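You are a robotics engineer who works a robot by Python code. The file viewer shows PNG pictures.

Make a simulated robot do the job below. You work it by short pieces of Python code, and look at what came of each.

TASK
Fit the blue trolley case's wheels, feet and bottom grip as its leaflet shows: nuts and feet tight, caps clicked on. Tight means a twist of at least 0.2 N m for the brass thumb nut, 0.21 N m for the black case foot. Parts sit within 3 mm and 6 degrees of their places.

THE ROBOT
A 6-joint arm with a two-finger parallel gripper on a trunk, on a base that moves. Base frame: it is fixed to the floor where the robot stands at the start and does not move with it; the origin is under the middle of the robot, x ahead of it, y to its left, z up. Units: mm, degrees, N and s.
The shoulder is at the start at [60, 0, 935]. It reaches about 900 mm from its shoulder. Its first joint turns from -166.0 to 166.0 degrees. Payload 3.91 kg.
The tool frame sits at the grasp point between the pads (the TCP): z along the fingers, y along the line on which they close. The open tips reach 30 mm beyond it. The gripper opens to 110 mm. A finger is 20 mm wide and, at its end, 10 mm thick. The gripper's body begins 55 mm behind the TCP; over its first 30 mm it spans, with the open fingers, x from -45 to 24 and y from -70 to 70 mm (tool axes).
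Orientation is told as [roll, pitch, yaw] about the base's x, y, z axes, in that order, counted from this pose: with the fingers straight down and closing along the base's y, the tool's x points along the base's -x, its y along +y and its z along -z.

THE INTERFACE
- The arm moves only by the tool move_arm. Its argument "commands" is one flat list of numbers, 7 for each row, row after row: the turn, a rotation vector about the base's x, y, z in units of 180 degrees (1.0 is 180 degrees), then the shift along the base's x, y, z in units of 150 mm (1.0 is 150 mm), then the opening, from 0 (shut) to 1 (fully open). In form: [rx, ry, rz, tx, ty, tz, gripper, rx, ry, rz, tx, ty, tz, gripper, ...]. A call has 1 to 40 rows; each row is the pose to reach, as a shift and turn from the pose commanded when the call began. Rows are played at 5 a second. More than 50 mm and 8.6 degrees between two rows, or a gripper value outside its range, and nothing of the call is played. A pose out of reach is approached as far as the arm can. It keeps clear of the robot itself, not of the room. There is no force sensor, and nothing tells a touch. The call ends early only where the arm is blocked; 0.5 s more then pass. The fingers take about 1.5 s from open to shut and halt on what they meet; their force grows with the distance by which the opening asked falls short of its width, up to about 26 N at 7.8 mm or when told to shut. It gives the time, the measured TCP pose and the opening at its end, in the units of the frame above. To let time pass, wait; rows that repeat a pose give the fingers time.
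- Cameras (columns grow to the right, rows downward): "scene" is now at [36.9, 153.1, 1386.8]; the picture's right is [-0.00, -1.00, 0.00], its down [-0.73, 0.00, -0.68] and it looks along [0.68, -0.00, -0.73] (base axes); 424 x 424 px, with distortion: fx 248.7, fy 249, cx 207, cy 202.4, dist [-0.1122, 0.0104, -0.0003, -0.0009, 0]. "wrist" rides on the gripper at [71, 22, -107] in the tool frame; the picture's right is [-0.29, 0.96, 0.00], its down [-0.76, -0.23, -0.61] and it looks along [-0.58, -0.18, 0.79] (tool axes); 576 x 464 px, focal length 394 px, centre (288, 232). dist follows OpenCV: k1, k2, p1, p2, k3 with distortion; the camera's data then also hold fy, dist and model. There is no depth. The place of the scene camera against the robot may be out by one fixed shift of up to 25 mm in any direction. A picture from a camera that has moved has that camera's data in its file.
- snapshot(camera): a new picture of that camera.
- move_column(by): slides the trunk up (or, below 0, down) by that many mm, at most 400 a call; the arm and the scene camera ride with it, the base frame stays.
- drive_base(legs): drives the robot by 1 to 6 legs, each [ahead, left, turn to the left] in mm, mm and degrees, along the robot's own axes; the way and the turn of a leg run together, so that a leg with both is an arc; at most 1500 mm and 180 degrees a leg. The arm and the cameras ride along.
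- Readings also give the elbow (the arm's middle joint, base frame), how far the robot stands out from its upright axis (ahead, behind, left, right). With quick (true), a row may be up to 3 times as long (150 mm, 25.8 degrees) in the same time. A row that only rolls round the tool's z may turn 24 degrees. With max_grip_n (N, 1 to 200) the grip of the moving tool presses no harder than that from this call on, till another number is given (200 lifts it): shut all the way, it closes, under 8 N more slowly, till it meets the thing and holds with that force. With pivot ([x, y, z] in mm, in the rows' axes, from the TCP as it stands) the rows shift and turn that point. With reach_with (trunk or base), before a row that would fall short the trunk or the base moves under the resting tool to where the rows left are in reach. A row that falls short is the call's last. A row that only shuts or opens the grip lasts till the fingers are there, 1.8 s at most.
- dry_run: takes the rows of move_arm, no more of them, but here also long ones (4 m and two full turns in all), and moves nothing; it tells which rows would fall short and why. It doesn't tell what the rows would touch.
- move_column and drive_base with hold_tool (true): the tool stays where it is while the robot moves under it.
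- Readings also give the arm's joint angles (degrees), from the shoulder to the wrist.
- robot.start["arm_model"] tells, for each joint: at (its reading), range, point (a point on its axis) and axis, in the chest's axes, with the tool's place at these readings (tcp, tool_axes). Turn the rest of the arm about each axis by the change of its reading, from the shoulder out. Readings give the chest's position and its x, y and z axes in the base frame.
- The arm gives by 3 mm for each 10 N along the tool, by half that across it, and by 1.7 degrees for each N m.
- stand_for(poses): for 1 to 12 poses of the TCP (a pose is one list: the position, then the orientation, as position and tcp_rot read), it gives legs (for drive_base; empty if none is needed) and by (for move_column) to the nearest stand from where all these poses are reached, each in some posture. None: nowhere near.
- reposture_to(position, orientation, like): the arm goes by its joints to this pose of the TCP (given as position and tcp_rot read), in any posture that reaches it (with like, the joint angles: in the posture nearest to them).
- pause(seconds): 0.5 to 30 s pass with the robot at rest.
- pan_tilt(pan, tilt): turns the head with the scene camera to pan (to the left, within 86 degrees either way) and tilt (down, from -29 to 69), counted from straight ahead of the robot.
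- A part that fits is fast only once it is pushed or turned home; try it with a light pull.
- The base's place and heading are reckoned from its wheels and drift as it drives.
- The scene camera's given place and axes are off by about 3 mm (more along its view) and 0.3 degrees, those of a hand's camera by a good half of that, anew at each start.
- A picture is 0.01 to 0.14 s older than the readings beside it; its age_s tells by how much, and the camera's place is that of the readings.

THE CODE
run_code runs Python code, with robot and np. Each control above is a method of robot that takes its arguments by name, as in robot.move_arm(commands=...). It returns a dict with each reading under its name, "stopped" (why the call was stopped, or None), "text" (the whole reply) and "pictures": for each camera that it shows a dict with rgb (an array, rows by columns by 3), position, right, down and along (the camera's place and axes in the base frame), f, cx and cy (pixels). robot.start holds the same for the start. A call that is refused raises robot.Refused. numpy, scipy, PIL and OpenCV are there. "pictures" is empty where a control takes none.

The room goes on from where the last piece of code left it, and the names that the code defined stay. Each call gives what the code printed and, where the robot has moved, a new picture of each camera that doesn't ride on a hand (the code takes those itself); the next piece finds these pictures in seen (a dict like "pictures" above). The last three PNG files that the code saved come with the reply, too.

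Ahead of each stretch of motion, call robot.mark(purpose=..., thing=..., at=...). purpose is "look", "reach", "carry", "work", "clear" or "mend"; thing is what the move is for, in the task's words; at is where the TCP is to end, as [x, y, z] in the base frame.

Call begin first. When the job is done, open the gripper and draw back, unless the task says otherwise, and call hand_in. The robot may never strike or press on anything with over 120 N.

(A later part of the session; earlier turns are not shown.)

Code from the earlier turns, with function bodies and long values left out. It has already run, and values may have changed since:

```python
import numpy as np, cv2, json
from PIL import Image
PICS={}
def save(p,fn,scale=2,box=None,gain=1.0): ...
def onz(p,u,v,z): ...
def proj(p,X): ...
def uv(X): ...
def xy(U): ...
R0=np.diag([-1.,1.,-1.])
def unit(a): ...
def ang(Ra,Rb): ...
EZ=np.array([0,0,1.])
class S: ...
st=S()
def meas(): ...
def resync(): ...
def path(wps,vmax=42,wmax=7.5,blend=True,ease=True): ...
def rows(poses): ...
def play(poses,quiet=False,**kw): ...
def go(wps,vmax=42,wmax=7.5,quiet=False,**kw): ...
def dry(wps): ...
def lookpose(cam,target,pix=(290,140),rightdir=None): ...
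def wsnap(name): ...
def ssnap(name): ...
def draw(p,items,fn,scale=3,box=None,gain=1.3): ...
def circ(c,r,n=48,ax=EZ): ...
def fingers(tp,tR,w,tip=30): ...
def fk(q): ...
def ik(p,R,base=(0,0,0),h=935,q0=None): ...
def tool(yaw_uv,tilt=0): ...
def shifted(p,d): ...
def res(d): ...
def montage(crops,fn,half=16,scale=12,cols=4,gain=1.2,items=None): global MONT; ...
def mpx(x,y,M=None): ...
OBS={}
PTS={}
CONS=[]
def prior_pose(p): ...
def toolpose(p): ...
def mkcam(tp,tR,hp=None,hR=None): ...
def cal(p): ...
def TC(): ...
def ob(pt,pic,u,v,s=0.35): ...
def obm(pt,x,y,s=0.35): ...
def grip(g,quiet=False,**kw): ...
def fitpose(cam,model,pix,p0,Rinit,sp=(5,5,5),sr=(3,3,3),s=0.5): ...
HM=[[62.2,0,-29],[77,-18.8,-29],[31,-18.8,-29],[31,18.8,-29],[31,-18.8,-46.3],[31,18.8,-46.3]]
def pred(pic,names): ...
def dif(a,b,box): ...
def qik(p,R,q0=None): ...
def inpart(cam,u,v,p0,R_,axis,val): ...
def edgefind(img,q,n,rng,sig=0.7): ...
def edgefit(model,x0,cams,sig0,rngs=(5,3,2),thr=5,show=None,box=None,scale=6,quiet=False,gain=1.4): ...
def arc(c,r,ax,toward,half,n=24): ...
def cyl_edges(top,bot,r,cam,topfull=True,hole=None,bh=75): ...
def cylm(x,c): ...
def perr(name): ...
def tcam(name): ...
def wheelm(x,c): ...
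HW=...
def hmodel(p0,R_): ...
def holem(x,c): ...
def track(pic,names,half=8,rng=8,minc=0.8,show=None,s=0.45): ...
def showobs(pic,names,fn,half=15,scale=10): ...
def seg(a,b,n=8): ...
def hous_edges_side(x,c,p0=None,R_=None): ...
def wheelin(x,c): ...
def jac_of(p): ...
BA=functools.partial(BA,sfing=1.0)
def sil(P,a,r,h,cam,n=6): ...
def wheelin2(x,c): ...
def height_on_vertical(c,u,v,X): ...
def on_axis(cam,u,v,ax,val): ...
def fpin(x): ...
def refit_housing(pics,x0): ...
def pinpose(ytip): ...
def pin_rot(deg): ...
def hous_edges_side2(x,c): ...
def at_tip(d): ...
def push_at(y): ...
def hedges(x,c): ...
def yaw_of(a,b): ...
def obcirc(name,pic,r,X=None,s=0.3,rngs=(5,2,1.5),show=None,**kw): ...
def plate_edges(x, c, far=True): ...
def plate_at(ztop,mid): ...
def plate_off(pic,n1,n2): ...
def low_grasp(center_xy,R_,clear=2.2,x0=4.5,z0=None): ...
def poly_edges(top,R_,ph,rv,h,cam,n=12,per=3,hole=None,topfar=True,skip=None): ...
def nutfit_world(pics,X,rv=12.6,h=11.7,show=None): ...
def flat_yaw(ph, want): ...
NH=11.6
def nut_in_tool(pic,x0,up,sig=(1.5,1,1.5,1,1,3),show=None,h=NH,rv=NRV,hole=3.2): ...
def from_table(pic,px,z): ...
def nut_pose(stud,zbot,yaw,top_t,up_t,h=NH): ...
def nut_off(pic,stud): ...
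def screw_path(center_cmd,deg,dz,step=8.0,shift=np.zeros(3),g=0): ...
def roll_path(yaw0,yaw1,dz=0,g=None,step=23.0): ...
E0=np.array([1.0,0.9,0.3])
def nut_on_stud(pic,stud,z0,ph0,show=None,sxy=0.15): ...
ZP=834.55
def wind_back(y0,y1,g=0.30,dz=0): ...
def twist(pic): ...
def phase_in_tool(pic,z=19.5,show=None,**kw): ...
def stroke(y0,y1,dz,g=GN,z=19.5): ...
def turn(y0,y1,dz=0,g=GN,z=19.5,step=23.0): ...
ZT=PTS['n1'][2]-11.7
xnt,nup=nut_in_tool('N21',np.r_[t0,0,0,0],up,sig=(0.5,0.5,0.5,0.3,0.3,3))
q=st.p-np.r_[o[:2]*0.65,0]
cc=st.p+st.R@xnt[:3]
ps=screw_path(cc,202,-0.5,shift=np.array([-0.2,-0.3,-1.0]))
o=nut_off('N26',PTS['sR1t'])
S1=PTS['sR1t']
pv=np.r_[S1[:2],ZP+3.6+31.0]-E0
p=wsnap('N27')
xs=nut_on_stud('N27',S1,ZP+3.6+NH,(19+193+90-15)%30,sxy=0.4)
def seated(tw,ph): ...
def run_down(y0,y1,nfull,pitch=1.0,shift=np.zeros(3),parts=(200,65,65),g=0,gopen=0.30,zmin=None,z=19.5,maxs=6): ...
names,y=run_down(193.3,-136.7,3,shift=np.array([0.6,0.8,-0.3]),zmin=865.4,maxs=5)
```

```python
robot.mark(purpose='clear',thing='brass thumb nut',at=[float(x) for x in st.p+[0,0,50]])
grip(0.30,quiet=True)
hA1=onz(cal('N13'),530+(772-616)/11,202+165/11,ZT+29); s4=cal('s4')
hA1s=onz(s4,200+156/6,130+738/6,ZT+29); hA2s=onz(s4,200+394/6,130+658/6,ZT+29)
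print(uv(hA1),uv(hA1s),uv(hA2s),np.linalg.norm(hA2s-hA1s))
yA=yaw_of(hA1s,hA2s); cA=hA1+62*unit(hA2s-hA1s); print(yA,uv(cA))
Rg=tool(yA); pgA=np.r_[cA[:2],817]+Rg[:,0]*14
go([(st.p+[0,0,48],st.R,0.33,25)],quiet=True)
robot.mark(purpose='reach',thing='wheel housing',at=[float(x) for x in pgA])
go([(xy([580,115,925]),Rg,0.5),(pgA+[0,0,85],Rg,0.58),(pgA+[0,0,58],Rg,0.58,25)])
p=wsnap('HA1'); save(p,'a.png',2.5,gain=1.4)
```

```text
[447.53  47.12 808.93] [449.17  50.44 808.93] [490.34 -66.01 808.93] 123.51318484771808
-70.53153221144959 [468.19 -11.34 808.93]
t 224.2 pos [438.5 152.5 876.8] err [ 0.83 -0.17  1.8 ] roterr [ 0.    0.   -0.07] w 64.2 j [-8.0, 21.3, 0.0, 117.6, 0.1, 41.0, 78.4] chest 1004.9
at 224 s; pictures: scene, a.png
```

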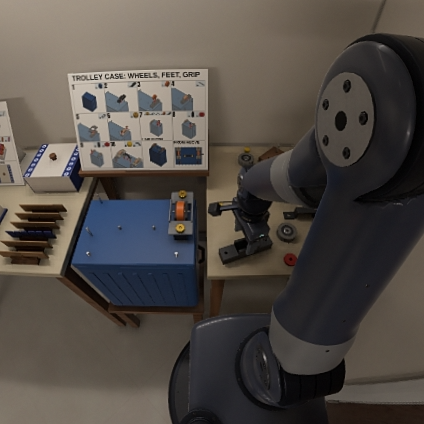

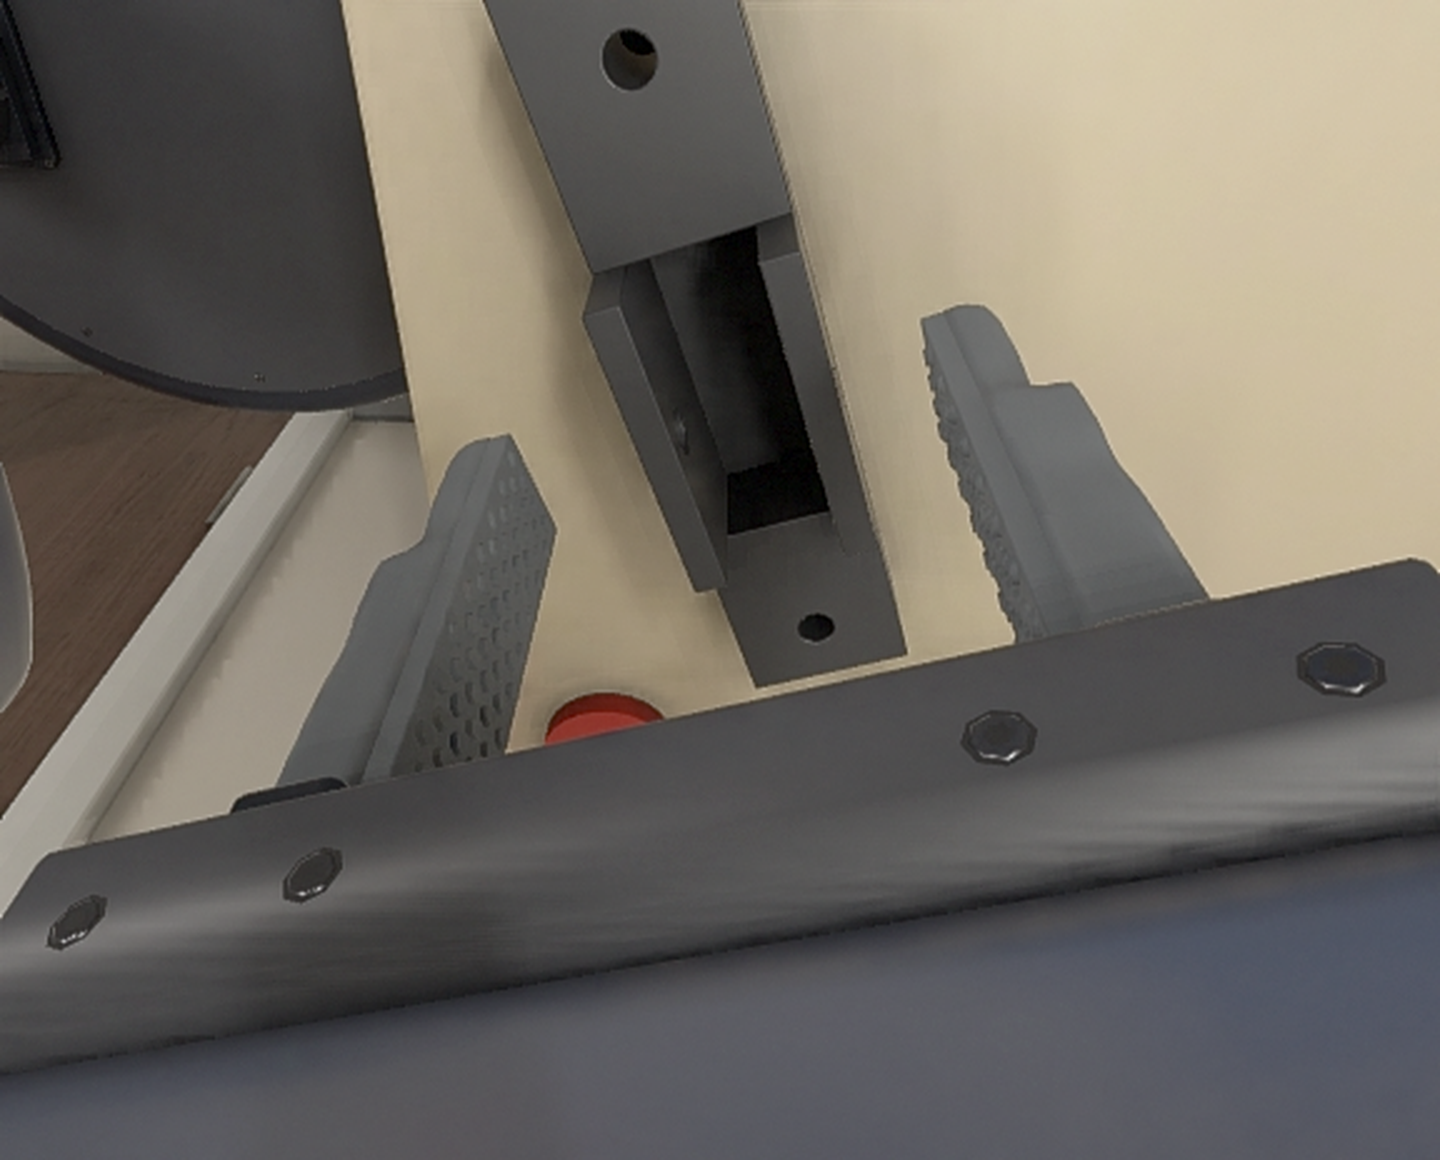

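```python
import inspect
names='go play dry grip tool qik wsnap ssnap save montage mpx obm pred ob obcirc track BA cal toolpose perr TC tcam onz tri proj ray on_axis height_on_vertical draw circ arc seg edgefit cylm cyl_edges fitpose hous_edges_side hous_edges_side2 hedges wheelin2 plate_edges plate_off yaw_of dif low_grasp nutfit_world flat_yaw from_table nut_in_tool nut_pose nut_off nut_on_stud screw_path roll_path wind_back turn twist phase_in_tool seated run_down uv xy'.split()
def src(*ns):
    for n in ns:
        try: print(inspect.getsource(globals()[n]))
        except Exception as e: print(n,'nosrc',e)
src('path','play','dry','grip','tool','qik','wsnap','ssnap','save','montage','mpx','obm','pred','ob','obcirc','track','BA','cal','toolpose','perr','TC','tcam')
print(st.p,st.g); print(HM); print(HW)
```

```text
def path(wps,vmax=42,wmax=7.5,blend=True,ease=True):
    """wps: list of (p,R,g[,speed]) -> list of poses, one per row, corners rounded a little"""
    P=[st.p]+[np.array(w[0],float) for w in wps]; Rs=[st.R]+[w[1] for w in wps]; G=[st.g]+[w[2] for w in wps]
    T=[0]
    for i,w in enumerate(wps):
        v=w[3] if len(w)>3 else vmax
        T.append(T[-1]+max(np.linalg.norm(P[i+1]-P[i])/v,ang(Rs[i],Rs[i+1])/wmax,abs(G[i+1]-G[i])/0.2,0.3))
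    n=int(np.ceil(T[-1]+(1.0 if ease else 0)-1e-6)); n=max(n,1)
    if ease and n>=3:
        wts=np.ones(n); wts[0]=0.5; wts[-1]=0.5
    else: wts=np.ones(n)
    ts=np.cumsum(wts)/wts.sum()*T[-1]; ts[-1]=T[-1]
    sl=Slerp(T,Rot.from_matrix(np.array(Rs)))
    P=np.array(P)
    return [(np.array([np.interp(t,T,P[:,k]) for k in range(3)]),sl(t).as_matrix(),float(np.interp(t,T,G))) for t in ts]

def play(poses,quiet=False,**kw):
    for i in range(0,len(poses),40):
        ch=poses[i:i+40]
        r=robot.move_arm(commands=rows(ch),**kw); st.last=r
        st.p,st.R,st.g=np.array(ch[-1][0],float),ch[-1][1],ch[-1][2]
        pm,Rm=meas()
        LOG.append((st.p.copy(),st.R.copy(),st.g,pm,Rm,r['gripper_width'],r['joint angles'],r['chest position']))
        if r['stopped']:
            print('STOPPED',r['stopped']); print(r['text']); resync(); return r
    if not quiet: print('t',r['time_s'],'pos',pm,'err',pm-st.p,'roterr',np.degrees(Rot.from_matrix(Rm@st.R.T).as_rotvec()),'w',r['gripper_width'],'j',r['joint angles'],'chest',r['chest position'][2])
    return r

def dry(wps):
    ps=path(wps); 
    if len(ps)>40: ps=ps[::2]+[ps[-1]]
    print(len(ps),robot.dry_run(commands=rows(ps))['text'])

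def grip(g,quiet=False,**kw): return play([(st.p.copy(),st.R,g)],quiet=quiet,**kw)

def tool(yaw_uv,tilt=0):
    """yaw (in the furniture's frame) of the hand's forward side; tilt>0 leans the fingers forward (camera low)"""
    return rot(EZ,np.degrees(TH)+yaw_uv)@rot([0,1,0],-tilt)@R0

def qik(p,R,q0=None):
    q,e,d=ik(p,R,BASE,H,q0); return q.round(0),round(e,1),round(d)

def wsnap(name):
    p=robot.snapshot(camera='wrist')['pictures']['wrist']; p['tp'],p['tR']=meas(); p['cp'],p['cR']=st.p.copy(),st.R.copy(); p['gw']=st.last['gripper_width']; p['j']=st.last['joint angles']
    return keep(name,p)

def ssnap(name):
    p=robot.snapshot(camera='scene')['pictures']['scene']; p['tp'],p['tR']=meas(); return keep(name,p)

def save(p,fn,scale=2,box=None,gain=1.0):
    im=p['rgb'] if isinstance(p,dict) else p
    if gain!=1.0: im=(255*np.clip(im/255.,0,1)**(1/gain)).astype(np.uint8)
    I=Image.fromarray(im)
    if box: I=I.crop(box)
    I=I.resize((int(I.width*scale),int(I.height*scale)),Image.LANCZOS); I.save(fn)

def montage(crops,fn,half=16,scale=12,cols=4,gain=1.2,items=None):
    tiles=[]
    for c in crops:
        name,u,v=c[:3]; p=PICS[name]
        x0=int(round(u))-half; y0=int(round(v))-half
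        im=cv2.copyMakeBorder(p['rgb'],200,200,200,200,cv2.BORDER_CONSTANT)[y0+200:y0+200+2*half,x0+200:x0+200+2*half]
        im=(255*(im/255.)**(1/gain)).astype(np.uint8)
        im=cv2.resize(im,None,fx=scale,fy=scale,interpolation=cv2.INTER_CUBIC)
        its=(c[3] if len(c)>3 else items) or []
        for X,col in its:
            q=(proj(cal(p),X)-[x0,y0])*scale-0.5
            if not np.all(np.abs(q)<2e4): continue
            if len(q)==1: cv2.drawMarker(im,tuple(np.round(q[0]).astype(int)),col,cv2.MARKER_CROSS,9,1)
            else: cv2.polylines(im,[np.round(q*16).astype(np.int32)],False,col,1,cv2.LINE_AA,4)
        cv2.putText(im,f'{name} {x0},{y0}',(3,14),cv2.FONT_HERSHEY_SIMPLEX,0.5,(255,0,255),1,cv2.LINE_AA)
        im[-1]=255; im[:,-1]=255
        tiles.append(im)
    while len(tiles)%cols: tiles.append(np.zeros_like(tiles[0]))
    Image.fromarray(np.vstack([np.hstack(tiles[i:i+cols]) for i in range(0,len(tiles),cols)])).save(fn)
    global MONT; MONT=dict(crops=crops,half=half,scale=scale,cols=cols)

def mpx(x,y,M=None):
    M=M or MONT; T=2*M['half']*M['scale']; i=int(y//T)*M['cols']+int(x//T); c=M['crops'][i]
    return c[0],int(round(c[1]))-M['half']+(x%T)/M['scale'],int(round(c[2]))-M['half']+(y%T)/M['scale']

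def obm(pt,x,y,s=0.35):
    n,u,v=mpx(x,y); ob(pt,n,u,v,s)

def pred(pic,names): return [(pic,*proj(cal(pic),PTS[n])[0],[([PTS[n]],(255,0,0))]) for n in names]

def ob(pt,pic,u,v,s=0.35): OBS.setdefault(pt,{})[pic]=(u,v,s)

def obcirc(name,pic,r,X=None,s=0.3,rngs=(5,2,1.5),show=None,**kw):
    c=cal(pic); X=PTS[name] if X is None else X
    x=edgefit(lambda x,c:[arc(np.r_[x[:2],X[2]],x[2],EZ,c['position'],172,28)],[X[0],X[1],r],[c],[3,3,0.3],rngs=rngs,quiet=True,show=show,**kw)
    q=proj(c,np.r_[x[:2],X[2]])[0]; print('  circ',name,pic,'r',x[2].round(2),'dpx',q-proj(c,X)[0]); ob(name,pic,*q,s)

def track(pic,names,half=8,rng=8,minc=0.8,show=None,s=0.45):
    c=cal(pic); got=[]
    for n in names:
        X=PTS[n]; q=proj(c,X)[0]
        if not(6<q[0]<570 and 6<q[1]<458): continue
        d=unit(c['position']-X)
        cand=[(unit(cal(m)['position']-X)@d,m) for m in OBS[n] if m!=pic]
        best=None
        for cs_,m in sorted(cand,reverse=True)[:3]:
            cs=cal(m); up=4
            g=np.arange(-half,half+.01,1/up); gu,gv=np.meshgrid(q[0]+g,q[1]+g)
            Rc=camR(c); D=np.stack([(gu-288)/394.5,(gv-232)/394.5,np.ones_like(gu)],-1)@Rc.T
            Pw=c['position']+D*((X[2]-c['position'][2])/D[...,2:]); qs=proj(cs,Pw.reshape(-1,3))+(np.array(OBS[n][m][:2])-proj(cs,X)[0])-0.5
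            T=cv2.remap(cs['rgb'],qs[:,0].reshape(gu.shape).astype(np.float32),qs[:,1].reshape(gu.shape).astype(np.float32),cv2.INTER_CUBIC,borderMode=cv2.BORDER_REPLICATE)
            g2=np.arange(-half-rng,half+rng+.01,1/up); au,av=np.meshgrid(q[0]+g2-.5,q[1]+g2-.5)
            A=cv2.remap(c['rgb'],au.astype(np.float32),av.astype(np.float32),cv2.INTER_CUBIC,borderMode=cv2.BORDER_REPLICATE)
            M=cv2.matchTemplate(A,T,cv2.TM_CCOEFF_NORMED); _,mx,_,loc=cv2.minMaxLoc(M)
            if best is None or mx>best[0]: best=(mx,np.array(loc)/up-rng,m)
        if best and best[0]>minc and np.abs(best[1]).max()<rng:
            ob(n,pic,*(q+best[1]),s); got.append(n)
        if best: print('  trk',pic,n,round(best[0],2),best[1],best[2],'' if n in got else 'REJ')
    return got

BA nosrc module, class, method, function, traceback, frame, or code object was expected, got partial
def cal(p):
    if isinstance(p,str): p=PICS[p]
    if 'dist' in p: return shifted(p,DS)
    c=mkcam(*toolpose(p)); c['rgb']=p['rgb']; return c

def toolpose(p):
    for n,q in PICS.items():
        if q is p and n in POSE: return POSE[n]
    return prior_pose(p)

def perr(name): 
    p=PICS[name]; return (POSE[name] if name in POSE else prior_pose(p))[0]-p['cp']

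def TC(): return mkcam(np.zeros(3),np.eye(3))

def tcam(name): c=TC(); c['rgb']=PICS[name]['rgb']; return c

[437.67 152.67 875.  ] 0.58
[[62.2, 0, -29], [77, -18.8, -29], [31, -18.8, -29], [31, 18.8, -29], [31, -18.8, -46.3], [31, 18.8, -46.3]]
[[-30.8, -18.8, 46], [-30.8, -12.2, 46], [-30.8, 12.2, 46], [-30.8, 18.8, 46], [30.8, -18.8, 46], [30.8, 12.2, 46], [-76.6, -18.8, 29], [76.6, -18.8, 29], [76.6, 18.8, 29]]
at 224 s; pictures: none, as the robot has not moved
```

```python
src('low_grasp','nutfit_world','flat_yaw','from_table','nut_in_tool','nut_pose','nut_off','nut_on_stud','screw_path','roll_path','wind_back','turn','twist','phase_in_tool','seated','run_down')
print(list(PICS.keys()))
print({k_:np.round(uv(v),1).tolist() for k_,v in PTS.items()})
```

```text
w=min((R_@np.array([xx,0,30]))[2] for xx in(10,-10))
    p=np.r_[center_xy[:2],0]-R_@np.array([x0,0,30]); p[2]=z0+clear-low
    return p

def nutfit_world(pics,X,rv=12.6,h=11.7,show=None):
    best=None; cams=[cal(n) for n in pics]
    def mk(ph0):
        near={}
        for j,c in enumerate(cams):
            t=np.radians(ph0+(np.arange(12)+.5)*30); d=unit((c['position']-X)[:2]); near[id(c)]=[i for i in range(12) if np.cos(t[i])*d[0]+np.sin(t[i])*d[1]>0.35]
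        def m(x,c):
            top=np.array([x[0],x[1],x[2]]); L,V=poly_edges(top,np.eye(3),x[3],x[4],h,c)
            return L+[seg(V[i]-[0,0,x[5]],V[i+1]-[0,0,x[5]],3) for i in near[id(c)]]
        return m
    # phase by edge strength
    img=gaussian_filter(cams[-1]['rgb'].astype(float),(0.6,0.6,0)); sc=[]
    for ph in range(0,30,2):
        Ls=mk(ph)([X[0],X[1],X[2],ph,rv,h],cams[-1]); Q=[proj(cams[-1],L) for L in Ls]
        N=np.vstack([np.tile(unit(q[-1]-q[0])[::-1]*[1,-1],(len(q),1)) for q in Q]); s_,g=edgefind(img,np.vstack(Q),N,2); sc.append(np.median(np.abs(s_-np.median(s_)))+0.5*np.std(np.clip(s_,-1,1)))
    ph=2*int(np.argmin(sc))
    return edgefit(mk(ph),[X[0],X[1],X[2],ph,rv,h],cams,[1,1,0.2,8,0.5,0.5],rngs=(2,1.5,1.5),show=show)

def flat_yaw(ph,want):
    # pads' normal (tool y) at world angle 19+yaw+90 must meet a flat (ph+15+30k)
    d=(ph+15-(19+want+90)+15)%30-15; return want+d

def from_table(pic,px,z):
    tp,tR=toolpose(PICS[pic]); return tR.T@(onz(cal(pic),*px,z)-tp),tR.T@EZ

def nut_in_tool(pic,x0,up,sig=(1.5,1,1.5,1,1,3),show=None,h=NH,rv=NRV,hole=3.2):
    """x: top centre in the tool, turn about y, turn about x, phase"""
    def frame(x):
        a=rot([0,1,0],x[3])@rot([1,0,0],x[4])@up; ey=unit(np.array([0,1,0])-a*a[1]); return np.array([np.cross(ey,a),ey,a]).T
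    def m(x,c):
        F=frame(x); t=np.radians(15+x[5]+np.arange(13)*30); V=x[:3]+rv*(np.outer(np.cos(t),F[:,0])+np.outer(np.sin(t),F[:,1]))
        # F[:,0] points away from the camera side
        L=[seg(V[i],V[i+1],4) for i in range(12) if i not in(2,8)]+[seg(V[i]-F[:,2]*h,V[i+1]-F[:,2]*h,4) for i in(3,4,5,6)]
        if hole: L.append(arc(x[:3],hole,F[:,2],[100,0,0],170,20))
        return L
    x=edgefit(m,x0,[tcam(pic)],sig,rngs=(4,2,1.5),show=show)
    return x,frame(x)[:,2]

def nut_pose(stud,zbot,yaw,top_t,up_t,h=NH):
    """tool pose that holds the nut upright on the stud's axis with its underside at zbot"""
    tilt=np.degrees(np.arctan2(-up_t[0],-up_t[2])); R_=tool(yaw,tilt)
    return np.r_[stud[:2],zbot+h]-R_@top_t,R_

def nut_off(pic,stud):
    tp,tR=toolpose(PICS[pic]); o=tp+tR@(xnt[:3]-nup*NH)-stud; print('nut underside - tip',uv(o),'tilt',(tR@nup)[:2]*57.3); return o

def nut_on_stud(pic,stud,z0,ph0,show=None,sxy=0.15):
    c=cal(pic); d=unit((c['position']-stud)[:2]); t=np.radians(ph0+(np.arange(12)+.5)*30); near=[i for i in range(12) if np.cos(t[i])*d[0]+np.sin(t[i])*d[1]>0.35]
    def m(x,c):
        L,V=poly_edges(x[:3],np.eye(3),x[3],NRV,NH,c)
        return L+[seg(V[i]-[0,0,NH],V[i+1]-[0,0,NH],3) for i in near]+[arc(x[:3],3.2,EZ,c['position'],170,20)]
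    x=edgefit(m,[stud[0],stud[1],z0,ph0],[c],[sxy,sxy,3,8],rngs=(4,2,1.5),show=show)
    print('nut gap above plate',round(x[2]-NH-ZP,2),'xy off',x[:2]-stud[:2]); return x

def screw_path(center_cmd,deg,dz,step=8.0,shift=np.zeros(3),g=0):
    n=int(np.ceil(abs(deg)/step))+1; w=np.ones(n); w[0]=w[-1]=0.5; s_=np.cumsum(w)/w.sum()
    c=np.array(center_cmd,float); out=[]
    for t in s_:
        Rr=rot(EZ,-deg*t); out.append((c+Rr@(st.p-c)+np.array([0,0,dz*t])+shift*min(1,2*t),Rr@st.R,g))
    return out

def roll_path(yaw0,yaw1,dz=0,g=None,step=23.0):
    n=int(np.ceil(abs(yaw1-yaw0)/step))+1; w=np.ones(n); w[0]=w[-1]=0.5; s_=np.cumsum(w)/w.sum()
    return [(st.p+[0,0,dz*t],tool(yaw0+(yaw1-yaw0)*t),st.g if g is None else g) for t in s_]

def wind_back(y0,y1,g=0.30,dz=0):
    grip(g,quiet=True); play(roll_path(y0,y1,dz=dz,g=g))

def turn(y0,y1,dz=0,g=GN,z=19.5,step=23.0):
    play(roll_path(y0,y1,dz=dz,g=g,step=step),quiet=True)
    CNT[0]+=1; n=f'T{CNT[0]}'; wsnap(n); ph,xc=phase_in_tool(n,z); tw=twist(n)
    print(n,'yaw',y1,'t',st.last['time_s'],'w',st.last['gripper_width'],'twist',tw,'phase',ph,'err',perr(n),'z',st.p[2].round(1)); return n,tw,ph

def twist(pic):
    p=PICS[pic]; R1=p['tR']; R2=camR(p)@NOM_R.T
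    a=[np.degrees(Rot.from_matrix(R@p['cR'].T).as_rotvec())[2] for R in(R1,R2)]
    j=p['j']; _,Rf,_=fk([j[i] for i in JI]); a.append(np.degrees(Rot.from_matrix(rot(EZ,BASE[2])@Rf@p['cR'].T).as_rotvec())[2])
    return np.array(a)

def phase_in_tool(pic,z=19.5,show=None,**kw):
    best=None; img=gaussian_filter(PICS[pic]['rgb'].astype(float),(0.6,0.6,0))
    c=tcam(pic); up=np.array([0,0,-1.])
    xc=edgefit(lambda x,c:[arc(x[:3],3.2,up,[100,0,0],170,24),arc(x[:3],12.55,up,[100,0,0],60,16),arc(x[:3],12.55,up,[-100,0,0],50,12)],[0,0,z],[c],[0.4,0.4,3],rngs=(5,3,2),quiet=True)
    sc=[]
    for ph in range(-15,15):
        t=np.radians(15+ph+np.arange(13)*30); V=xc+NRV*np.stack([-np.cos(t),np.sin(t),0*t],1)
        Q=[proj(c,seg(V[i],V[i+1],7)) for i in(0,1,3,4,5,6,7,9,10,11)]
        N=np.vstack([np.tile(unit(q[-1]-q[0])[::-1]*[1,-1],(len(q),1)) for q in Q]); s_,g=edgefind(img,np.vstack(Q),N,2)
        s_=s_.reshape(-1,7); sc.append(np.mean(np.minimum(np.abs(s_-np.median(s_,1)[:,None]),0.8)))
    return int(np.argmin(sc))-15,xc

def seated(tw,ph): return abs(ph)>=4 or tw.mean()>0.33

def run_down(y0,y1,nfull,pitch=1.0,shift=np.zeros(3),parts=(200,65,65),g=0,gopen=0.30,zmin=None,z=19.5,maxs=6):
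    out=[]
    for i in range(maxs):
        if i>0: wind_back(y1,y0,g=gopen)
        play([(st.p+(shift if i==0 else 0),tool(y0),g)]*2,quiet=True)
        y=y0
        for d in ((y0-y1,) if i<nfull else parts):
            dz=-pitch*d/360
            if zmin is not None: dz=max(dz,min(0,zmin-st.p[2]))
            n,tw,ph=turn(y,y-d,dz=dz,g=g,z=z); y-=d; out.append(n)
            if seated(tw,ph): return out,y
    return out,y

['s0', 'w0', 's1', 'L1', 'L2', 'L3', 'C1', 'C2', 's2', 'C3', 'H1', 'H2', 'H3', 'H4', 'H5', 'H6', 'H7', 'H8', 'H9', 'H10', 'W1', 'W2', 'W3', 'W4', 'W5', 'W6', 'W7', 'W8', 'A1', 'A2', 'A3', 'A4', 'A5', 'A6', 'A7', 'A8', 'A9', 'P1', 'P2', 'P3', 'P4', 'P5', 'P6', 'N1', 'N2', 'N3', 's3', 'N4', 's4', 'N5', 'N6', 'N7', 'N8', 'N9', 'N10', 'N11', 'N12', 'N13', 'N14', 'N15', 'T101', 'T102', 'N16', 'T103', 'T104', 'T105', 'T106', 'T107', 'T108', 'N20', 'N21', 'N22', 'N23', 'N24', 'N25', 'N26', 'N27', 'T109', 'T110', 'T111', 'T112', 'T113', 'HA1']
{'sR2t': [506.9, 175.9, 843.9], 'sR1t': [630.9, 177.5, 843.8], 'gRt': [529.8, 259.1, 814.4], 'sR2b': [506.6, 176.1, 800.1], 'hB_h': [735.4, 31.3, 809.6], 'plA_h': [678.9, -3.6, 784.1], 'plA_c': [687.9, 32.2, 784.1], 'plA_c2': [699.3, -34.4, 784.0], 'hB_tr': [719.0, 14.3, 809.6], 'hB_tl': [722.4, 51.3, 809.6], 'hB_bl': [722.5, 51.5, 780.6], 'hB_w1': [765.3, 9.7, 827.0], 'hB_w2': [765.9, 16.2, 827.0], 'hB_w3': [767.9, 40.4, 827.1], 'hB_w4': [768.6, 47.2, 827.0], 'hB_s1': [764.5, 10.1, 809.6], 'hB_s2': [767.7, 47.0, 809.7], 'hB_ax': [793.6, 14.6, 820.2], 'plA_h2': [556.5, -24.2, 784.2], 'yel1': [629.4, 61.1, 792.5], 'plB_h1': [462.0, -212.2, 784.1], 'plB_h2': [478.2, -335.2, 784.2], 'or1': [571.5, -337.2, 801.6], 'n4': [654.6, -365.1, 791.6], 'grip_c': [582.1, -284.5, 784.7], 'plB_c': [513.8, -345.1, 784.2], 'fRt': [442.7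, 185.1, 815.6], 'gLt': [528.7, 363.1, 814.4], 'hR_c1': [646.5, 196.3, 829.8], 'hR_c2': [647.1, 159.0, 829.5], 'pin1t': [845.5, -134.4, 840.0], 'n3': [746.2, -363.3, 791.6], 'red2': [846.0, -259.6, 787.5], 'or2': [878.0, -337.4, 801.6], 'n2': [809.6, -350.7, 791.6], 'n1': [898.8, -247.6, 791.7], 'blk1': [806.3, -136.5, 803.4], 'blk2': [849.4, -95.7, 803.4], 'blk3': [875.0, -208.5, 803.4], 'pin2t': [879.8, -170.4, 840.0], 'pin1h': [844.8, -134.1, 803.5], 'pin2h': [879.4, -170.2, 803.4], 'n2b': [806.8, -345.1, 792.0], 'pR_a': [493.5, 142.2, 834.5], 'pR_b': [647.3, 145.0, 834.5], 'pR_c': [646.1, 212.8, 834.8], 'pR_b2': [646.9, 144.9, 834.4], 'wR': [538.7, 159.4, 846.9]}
at 224 s; pictures: none, as the robot has not moved
```

```python
save(PICS['HA1'],'a.png',2.5)
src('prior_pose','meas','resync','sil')
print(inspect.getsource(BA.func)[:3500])
print(yA,uv(cA),uv(pgA),uv(st.p))
```

```text
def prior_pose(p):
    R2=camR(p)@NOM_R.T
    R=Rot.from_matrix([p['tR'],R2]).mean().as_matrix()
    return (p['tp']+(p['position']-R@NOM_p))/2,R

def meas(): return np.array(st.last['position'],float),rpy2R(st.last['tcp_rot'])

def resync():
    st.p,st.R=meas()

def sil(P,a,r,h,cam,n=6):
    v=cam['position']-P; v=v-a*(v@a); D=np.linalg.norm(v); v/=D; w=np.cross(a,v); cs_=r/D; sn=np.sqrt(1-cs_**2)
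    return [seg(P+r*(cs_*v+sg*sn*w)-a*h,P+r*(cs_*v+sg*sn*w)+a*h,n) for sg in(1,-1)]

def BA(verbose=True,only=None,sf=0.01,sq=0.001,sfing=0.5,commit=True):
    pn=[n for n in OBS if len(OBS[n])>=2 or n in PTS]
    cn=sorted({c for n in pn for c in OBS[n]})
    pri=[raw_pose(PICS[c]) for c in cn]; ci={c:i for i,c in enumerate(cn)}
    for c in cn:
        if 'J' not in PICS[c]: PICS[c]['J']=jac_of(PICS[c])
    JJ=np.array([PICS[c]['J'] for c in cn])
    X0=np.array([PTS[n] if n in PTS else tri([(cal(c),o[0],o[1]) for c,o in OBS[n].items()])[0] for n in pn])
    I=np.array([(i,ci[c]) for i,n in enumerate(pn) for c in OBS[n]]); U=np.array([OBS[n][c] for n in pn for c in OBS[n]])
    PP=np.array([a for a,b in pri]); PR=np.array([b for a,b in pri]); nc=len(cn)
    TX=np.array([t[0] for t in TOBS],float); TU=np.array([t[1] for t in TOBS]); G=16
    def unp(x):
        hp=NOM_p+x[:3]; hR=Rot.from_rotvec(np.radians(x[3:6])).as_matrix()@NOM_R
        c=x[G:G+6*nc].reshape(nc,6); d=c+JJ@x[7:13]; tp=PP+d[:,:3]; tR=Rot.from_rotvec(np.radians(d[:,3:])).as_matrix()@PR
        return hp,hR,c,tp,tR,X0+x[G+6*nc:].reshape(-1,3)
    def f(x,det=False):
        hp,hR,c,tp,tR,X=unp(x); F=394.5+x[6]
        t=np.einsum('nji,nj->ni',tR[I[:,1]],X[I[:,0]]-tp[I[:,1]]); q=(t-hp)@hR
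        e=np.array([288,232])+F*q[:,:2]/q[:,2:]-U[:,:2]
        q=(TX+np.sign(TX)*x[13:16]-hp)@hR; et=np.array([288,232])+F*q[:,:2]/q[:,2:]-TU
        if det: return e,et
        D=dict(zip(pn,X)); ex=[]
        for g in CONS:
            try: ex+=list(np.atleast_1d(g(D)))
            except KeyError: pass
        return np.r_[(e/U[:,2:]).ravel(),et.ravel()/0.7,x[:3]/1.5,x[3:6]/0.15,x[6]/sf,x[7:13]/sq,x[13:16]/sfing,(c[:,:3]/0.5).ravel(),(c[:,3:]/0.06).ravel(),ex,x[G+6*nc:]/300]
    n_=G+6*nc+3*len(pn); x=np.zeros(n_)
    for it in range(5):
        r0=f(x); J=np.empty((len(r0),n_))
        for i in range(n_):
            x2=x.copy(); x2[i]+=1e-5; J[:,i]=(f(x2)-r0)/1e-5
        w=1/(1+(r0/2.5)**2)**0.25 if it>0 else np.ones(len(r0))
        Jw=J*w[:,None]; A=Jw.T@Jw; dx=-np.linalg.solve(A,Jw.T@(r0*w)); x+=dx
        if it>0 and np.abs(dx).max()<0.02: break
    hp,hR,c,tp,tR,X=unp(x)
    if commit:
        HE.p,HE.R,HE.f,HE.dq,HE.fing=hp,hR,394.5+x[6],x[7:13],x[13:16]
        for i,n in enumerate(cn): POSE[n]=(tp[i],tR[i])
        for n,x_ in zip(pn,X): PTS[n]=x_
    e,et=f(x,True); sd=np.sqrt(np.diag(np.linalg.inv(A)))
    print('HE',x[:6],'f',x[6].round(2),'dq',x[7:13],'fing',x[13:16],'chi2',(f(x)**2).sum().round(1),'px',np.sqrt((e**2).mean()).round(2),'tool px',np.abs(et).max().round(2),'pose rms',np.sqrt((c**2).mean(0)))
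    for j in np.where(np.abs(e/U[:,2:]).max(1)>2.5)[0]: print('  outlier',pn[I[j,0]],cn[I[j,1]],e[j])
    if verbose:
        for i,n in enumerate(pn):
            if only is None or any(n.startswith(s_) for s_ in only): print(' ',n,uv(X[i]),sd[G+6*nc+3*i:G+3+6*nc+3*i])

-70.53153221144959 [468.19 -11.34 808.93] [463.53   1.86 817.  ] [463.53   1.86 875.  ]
at 224 s; pictures: a.png
```

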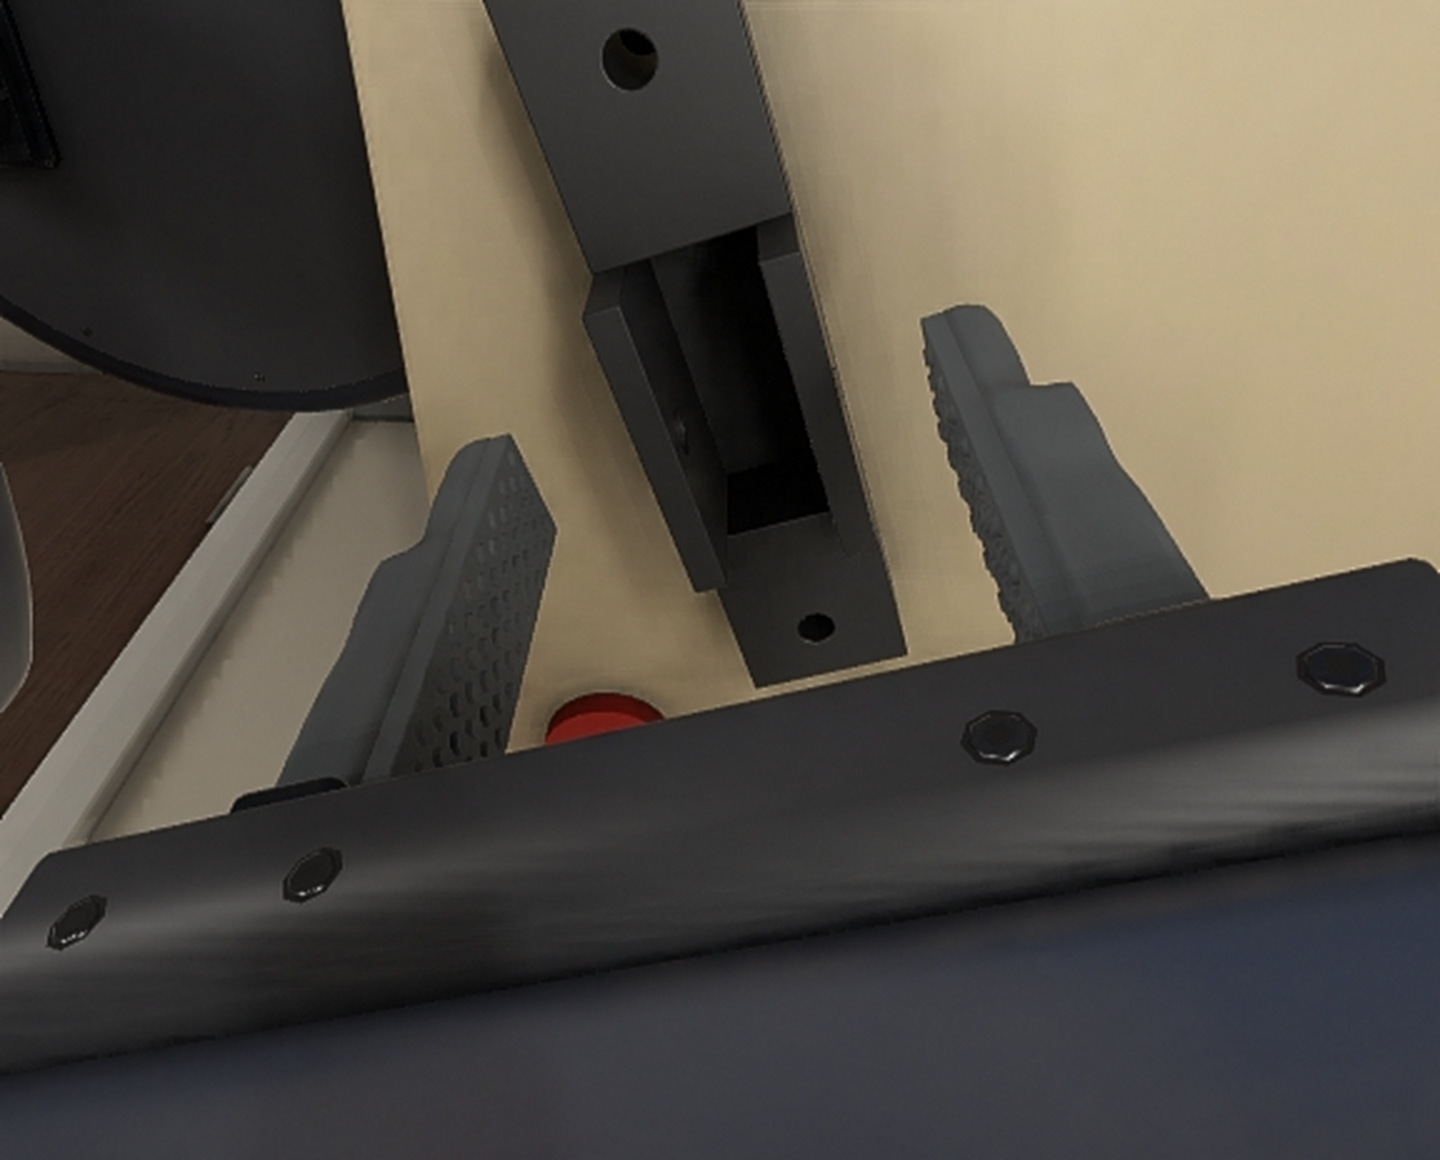

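```python
c=cal('HA1')
hs=[]
for (u,v) in ((630/2.5,60/2.5),(816/2.5,628/2.5)):
    X=onz(c,u,v,ZT+29.3)
    x=edgefit(lambda x,c:[arc(np.r_[x[:2],X[2]],x[2],EZ,c['position'],172,28)],[X[0],X[1],4.5],[c],[3,3,0.3],rngs=(3,2,1.5))
    hs.append(np.r_[x[:2],X[2]])
print(uv(hs[0]),uv(hs[1]),np.linalg.norm(hs[0]-hs[1]),yaw_of(hs[0],hs[1]),uv((hs[0]+hs[1])/2),perr('HA1'))
tp,tR=toolpose(PICS['HA1']); print(tR.T@((hs[0]+hs[1])/2-tp), tR.T@unit(hs[0]-hs[1]))
print(R0, tool(0)[:,0], uv(tool(0)[:,0]))
print(PICS['H3']['cp'],PICS['H4']['cp'])
for n in ['H1','H2','H3','H4','H5','H6','H7','H8','H9','H10','C1','C2','C3']: print(n,uv(PICS[n]['cp']),PICS[n]['gw'])
```

```text
edgefit [407.24 190.89   4.38] n 28 med 0.15 inl 1.0
edgefit [484.94  94.09   4.18] n 28 med 0.17 inl 1.0
[447.2   47.91 809.23] [489.16 -68.92 809.23] 124.12681558250705 -70.24593273036156 [468.18 -10.5  809.23] [0.84 0.34 0.79]
[-12.97  -0.6   66.55] [ 1.   -0.01  0.  ]
[[-1.  0.  0.]
 [ 0.  1.  0.]
 [ 0.  0. -1.]] [-0.95 -0.33  0.  ] [-1.  0.  0.]
[733.2  279.96 815.  ] [645.25 245.44 900.  ]
H1 [665.  90. 940.] 110.1
H2 [785.  26. 872.] 64.0
H3 [784.4  26.  815. ] 37.8
H4 [690.  22. 900.] 37.8
H5 [570. 128. 890.] 37.8
H6 [556.36 176.37 883.65] 37.8
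H7 [556.36 175.67 867.65] 37.8
H8 [556.36 175.67 838.5 ] 37.8
H9 [556.36 175.67 833.8 ] 37.8
H10 [548. 165. 915.] 88.0
C1 [ 470.  290. 1020.] 110.1
C2 [ 468.65  289.07 1018.6 ] 110.1
C3 [535. 205. 930.] 110.1
at 224 s; pictures: none, as the robot has not moved
```

```python
yA=-70.25; Rg=tool(yA); cA=(hs[0]+hs[1])/2
pgA=cA+Rg[:,0]*13-np.array([0.9,0.5,0]); pgA[2]=815
robot.mark(purpose='reach',thing='wheel housing (left)',at=pgA.tolist())
go([(pgA+[0,0,25],Rg,0.54,25),(pgA,Rg,0.52,14)])
play([(st.p,st.R,0)]*2)
wsnap('HA2'); save(PICS['HA2'],'a.png',2)
print(dif('H3','HA2',(150,0,400,250)))
```

```text
t 225.8 pos [438.4 151.7 815.2] err [ 1.34 -0.43  0.2 ] roterr [-0.11 -0.34  0.25] w 57.7 j [-8.3, 31.7, 0.0, 119.7, -0.3, 28.3, 78.4] chest 1004.9
t 227.1 pos [438.7 152.9 814.8] err [ 1.64  0.77 -0.2 ] roterr [-0.09 -0.2   0.15] w 38.0 j [-8.4, 31.7, 0.0, 119.6, -0.3, 28.6, 78.6] chest 1004.9
(array([0.56, 6.18], dtype=float32), 0.892)
at 227 s; pictures: scene, a.png
```

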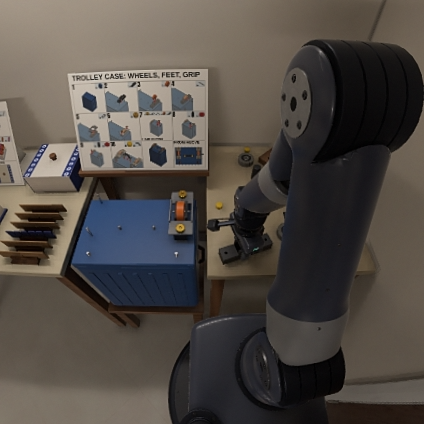

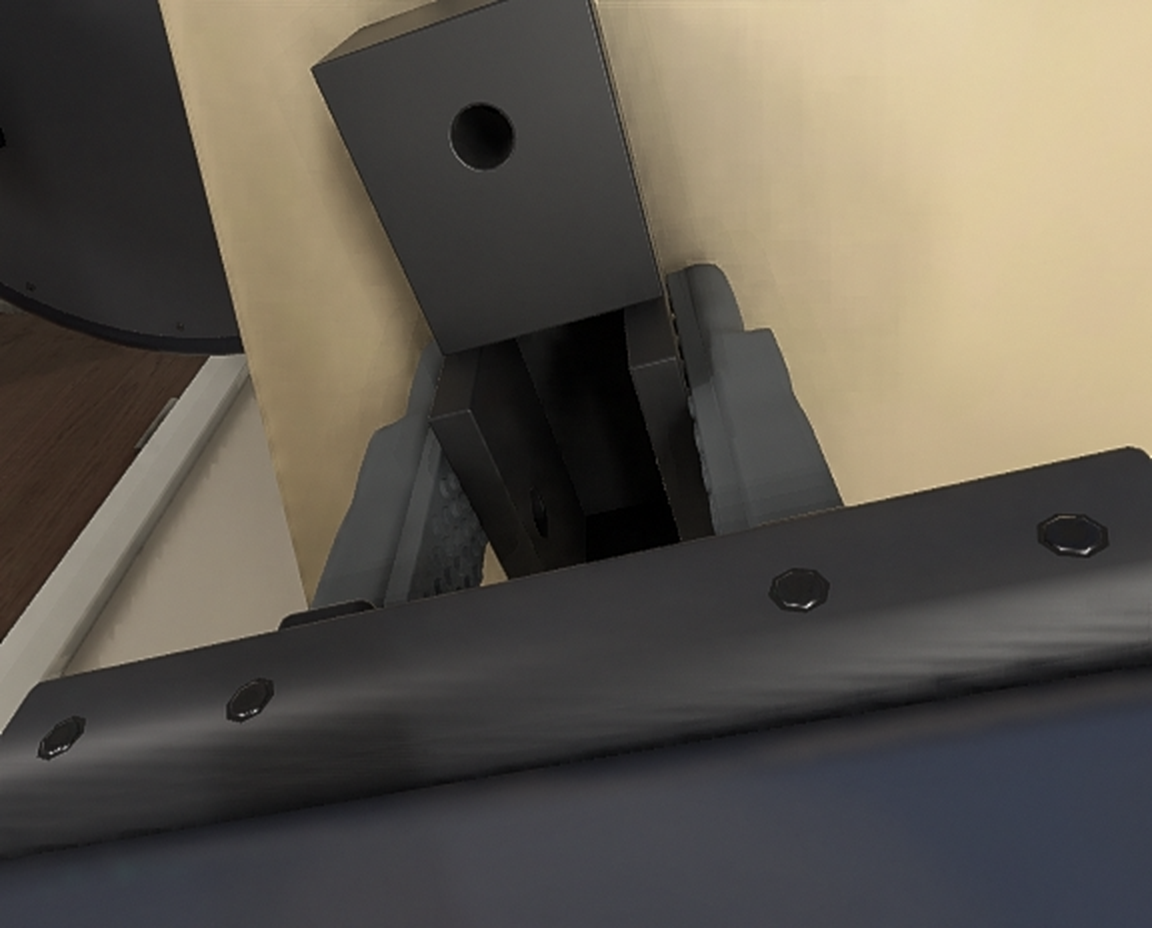

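```python
Image.fromarray(np.hstack([PICS['H5']['rgb'],PICS['H6']['rgb'],PICS['H7']['rgb']])).save('a.png')
save(PICS['C2'],'b.png',2)
print(OBS.keys()); print(OBS['sR1t'],OBS['sR2t'])
print(len(CONS)); 
```

```text
dict_keys(['sR2t', 'sR1t', 'gRt', 'gLt', 'fLt', 'fRt', 'sR1b', 'sR2b', 'sL1b', 'hB_h', 'plA_h', 'plA_c', 'plA_c2', 'hB_tr', 'hB_tl', 'hB_bl', 'hB_w1', 'hB_w2', 'hB_w3', 'hB_w4', 'hB_s1', 'hB_s2', 'hB_ax', 'plA_h2', 'plA_c3', 'yel1', 'or1', 'n4', 'grip_c', 'plB_c', 'plB_h1', 'plB_h2', 'n2', 'hR_c1', 'hR_c2', 'n1', 'blk1', 'blk2', 'blk3', 'pin2t', 'pin1t', 'pin1h', 'n3', 'red2', 'or2', 'pin2h', 'pR_a', 'pR_b', 'pR_c', 'pR_b2', 'wR'])
{'C3': (259.3, 258.7, 0.35), 'H1': (467.2, 2.0, 0.6), 'H5': (417.25, 236.58333333333334, 0.6), 'H10': (360.0, 246.3, 0.35), 'W4': (426.4, 159.0, 0.35), 'W5': (439.4, 182.0, 0.35), 'W6': (np.float64(449.08923339212606), np.float64(149.0047962898085), 0.45), 'W7': (np.float64(450.36249623086474), np.float64(149.48155880960667), 0.45), 'W8': (np.float64(416.0616429777629), np.float64(123.59978360912925), 0.45), 'A6': (np.float64(415.12601433300165), np.float64(10.698544491835946), 0.45), 'A7': (np.float64(433.57382993173167), np.float64(55.244410079504064), 0.45), 'A9': (np.float64(417.1288592758938), np.float64(29.592075517091615), 0.45), 'P6': (347.72727272727275, 233.27272727272728, 0.35), 'N23': (280.1818181818182, 128.0909090909091, 0.35)} {'C3': (222.8, 62.3, 0.35), 'C2': (132.1, 109.7, 0.35), 'H8': (234.375, 72.0, 0.6), 'H10': (281.4, 31.8, 0.5), 'A5': (134.4, 64.7, 0.6), 'A6': (np.float64(135.67924450475158), np.float64(100.97709874831142), 0.45), 'A7': (np.float64(133.94367440348714), np.float64(144.5580406331448), 0.45), 'A9': (np.float64(156.71794689709415), np.float64(110.40979957847487), 0.45), 'N3': (282.6, 130.4, 0.35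), 'P6': (271.90909090909093, 19.454545454545453, 0.6)}
10
at 227 s; pictures: a.png, b.png
```

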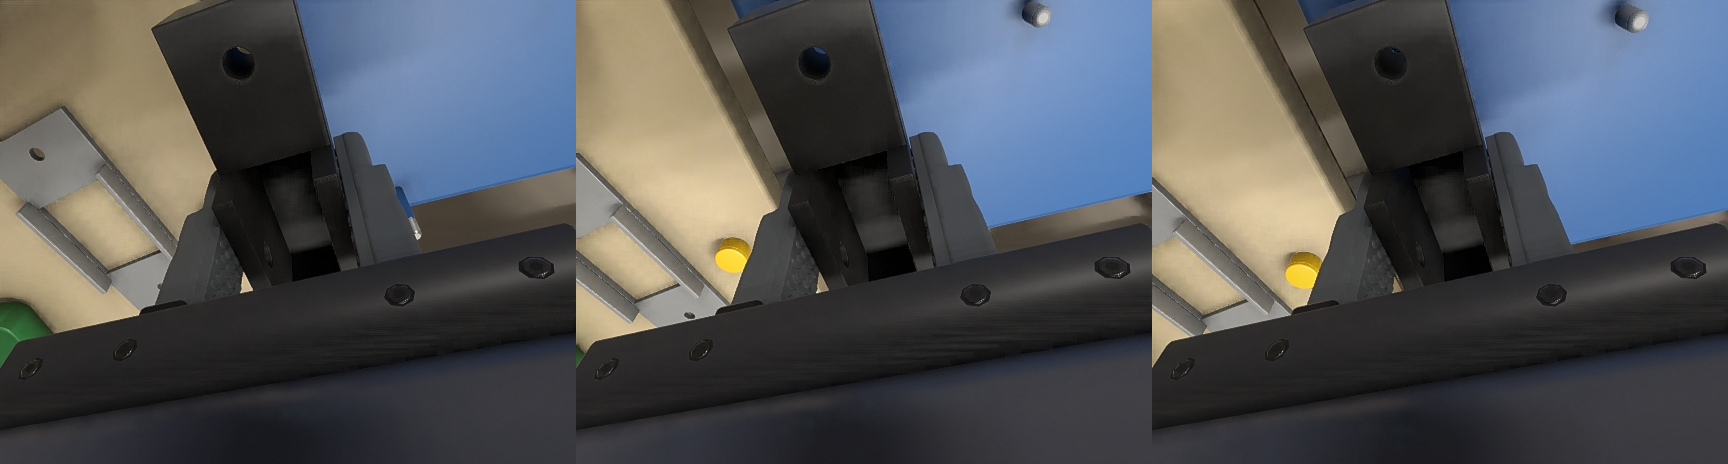

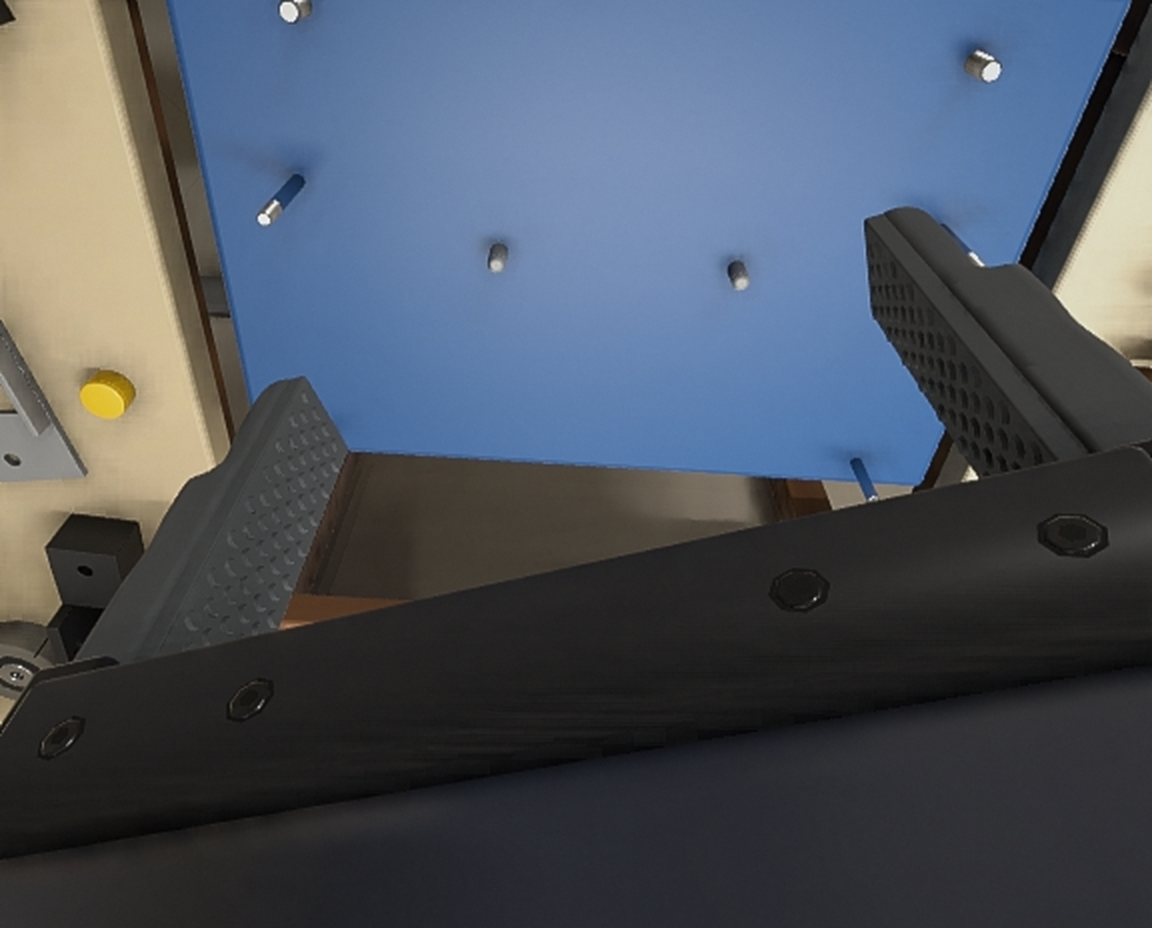

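```python
sL2=xy([503.3,446,843.8]); sL1=xy([627.3,447.6,843.8])
print(uv(onz(cal('C2'),*OBS['sL1b']['C2'][:2],800.3)),uv(onz(cal('C2'),*OBS['fLt']['C2'][:2],815.6)))
Rl=tool(0.75)
for P in ([550,370,915],[555,385,905],[560,375,900],[552,446,884],[552,446,834]):
    c=mkcam(xy(P),Rl); print(P,proj(c,[sL2,sL1,xy([439,436,815.6]),PTS['gLt']]).round(0).tolist(),qik(xy(P),Rl))
print(qik(xy([627,447,868]),tool(0)),qik(xy([627,447,868]),tool(100)),qik(xy([627,447,868]),tool(-130)))
```

```text
[627.8  447.41 800.3 ] [439.63 434.77 815.6 ]
[550, 370, 915] [[449.0, -35.0], [460.0, 220.0], [385.0, -247.0], [265.0, 73.0]] (array([-47.,  49.,  61.,   0.,  70.,  46.]), np.float64(0.0), 573)
[555, 385, 905] [[414.0, -35.0], [438.0, 230.0], [342.0, -261.0], [232.0, 77.0]] (array([-48.,  52.,  57.,   0.,  70.,  47.]), np.float64(0.0), 585)
[560, 375, 900] [[446.0, -61.0], [460.0, 224.0], [374.0, -306.0], [247.0, 64.0]] (array([-47.,  52.,  59.,   0.,  69.,  46.]), np.float64(0.0), 580)
[552, 446, 884] [[251.0, 38.0], [332.0, 283.0], [159.0, -188.0], [110.0, 133.0]] (array([-52.,  61.,  44.,   0.,  75.,  51.]), np.float64(0.0), 625)
[552, 446, 834] [[236.0, 82.0], [342.0, 366.0], [98.0, -244.0], [62.0, 187.0]] (array([-52.,  65.,  46.,   0.,  69.,  51.]), np.float64(0.0), 621)
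(array([-47.,  73.,  23.,   0.,  84.,  47.]), np.float64(0.0), 673) (array([-47.,  73.,  23.,   0.,  84., -53.]), np.float64(0.0), 673) (array([-46.,  73.,  24.,   2.,  83., 172.]), np.float64(14.0), 673)
at 227 s; pictures: none, as the robot has not moved
```

```python
P1=xy([532,380,915])
robot.mark(purpose='carry',thing='wheel housing (left)',at=xy([552.4,446.6,835]).tolist())
go([(st.p+[0,0,30],Rg,0,15),(xy([470,20,905]),tool(-62),0,35),(xy([485,90,928]),tool(-45),0),(xy([510,250,928]),tool(-12),0),(P1,Rl,0)])
wsnap('HA3'); save(PICS['HA3'],'a.png',2)
print(dif('HA2','HA3',(190,40,320,170)))
print(proj(cal('HA3'),[sL2,sL1,PTS['gLt']]))
```

```text
t 231.0 pos [380.9 532.2 915.1] err [ 1.6 -0.3  0.1] roterr [ 0.09  0.03 -0.05] w 38.0 j [-49.0, 48.6, 0.0, 62.1, 0.3, 69.2, 48.0] chest 1004.5
(array([1.57, 3.1 ], dtype=float32), 0.746)
[[423.97  22.5 ]
 [442.96 246.21]
 [256.88 110.55]]
at 231 s; pictures: scene, a.png
```

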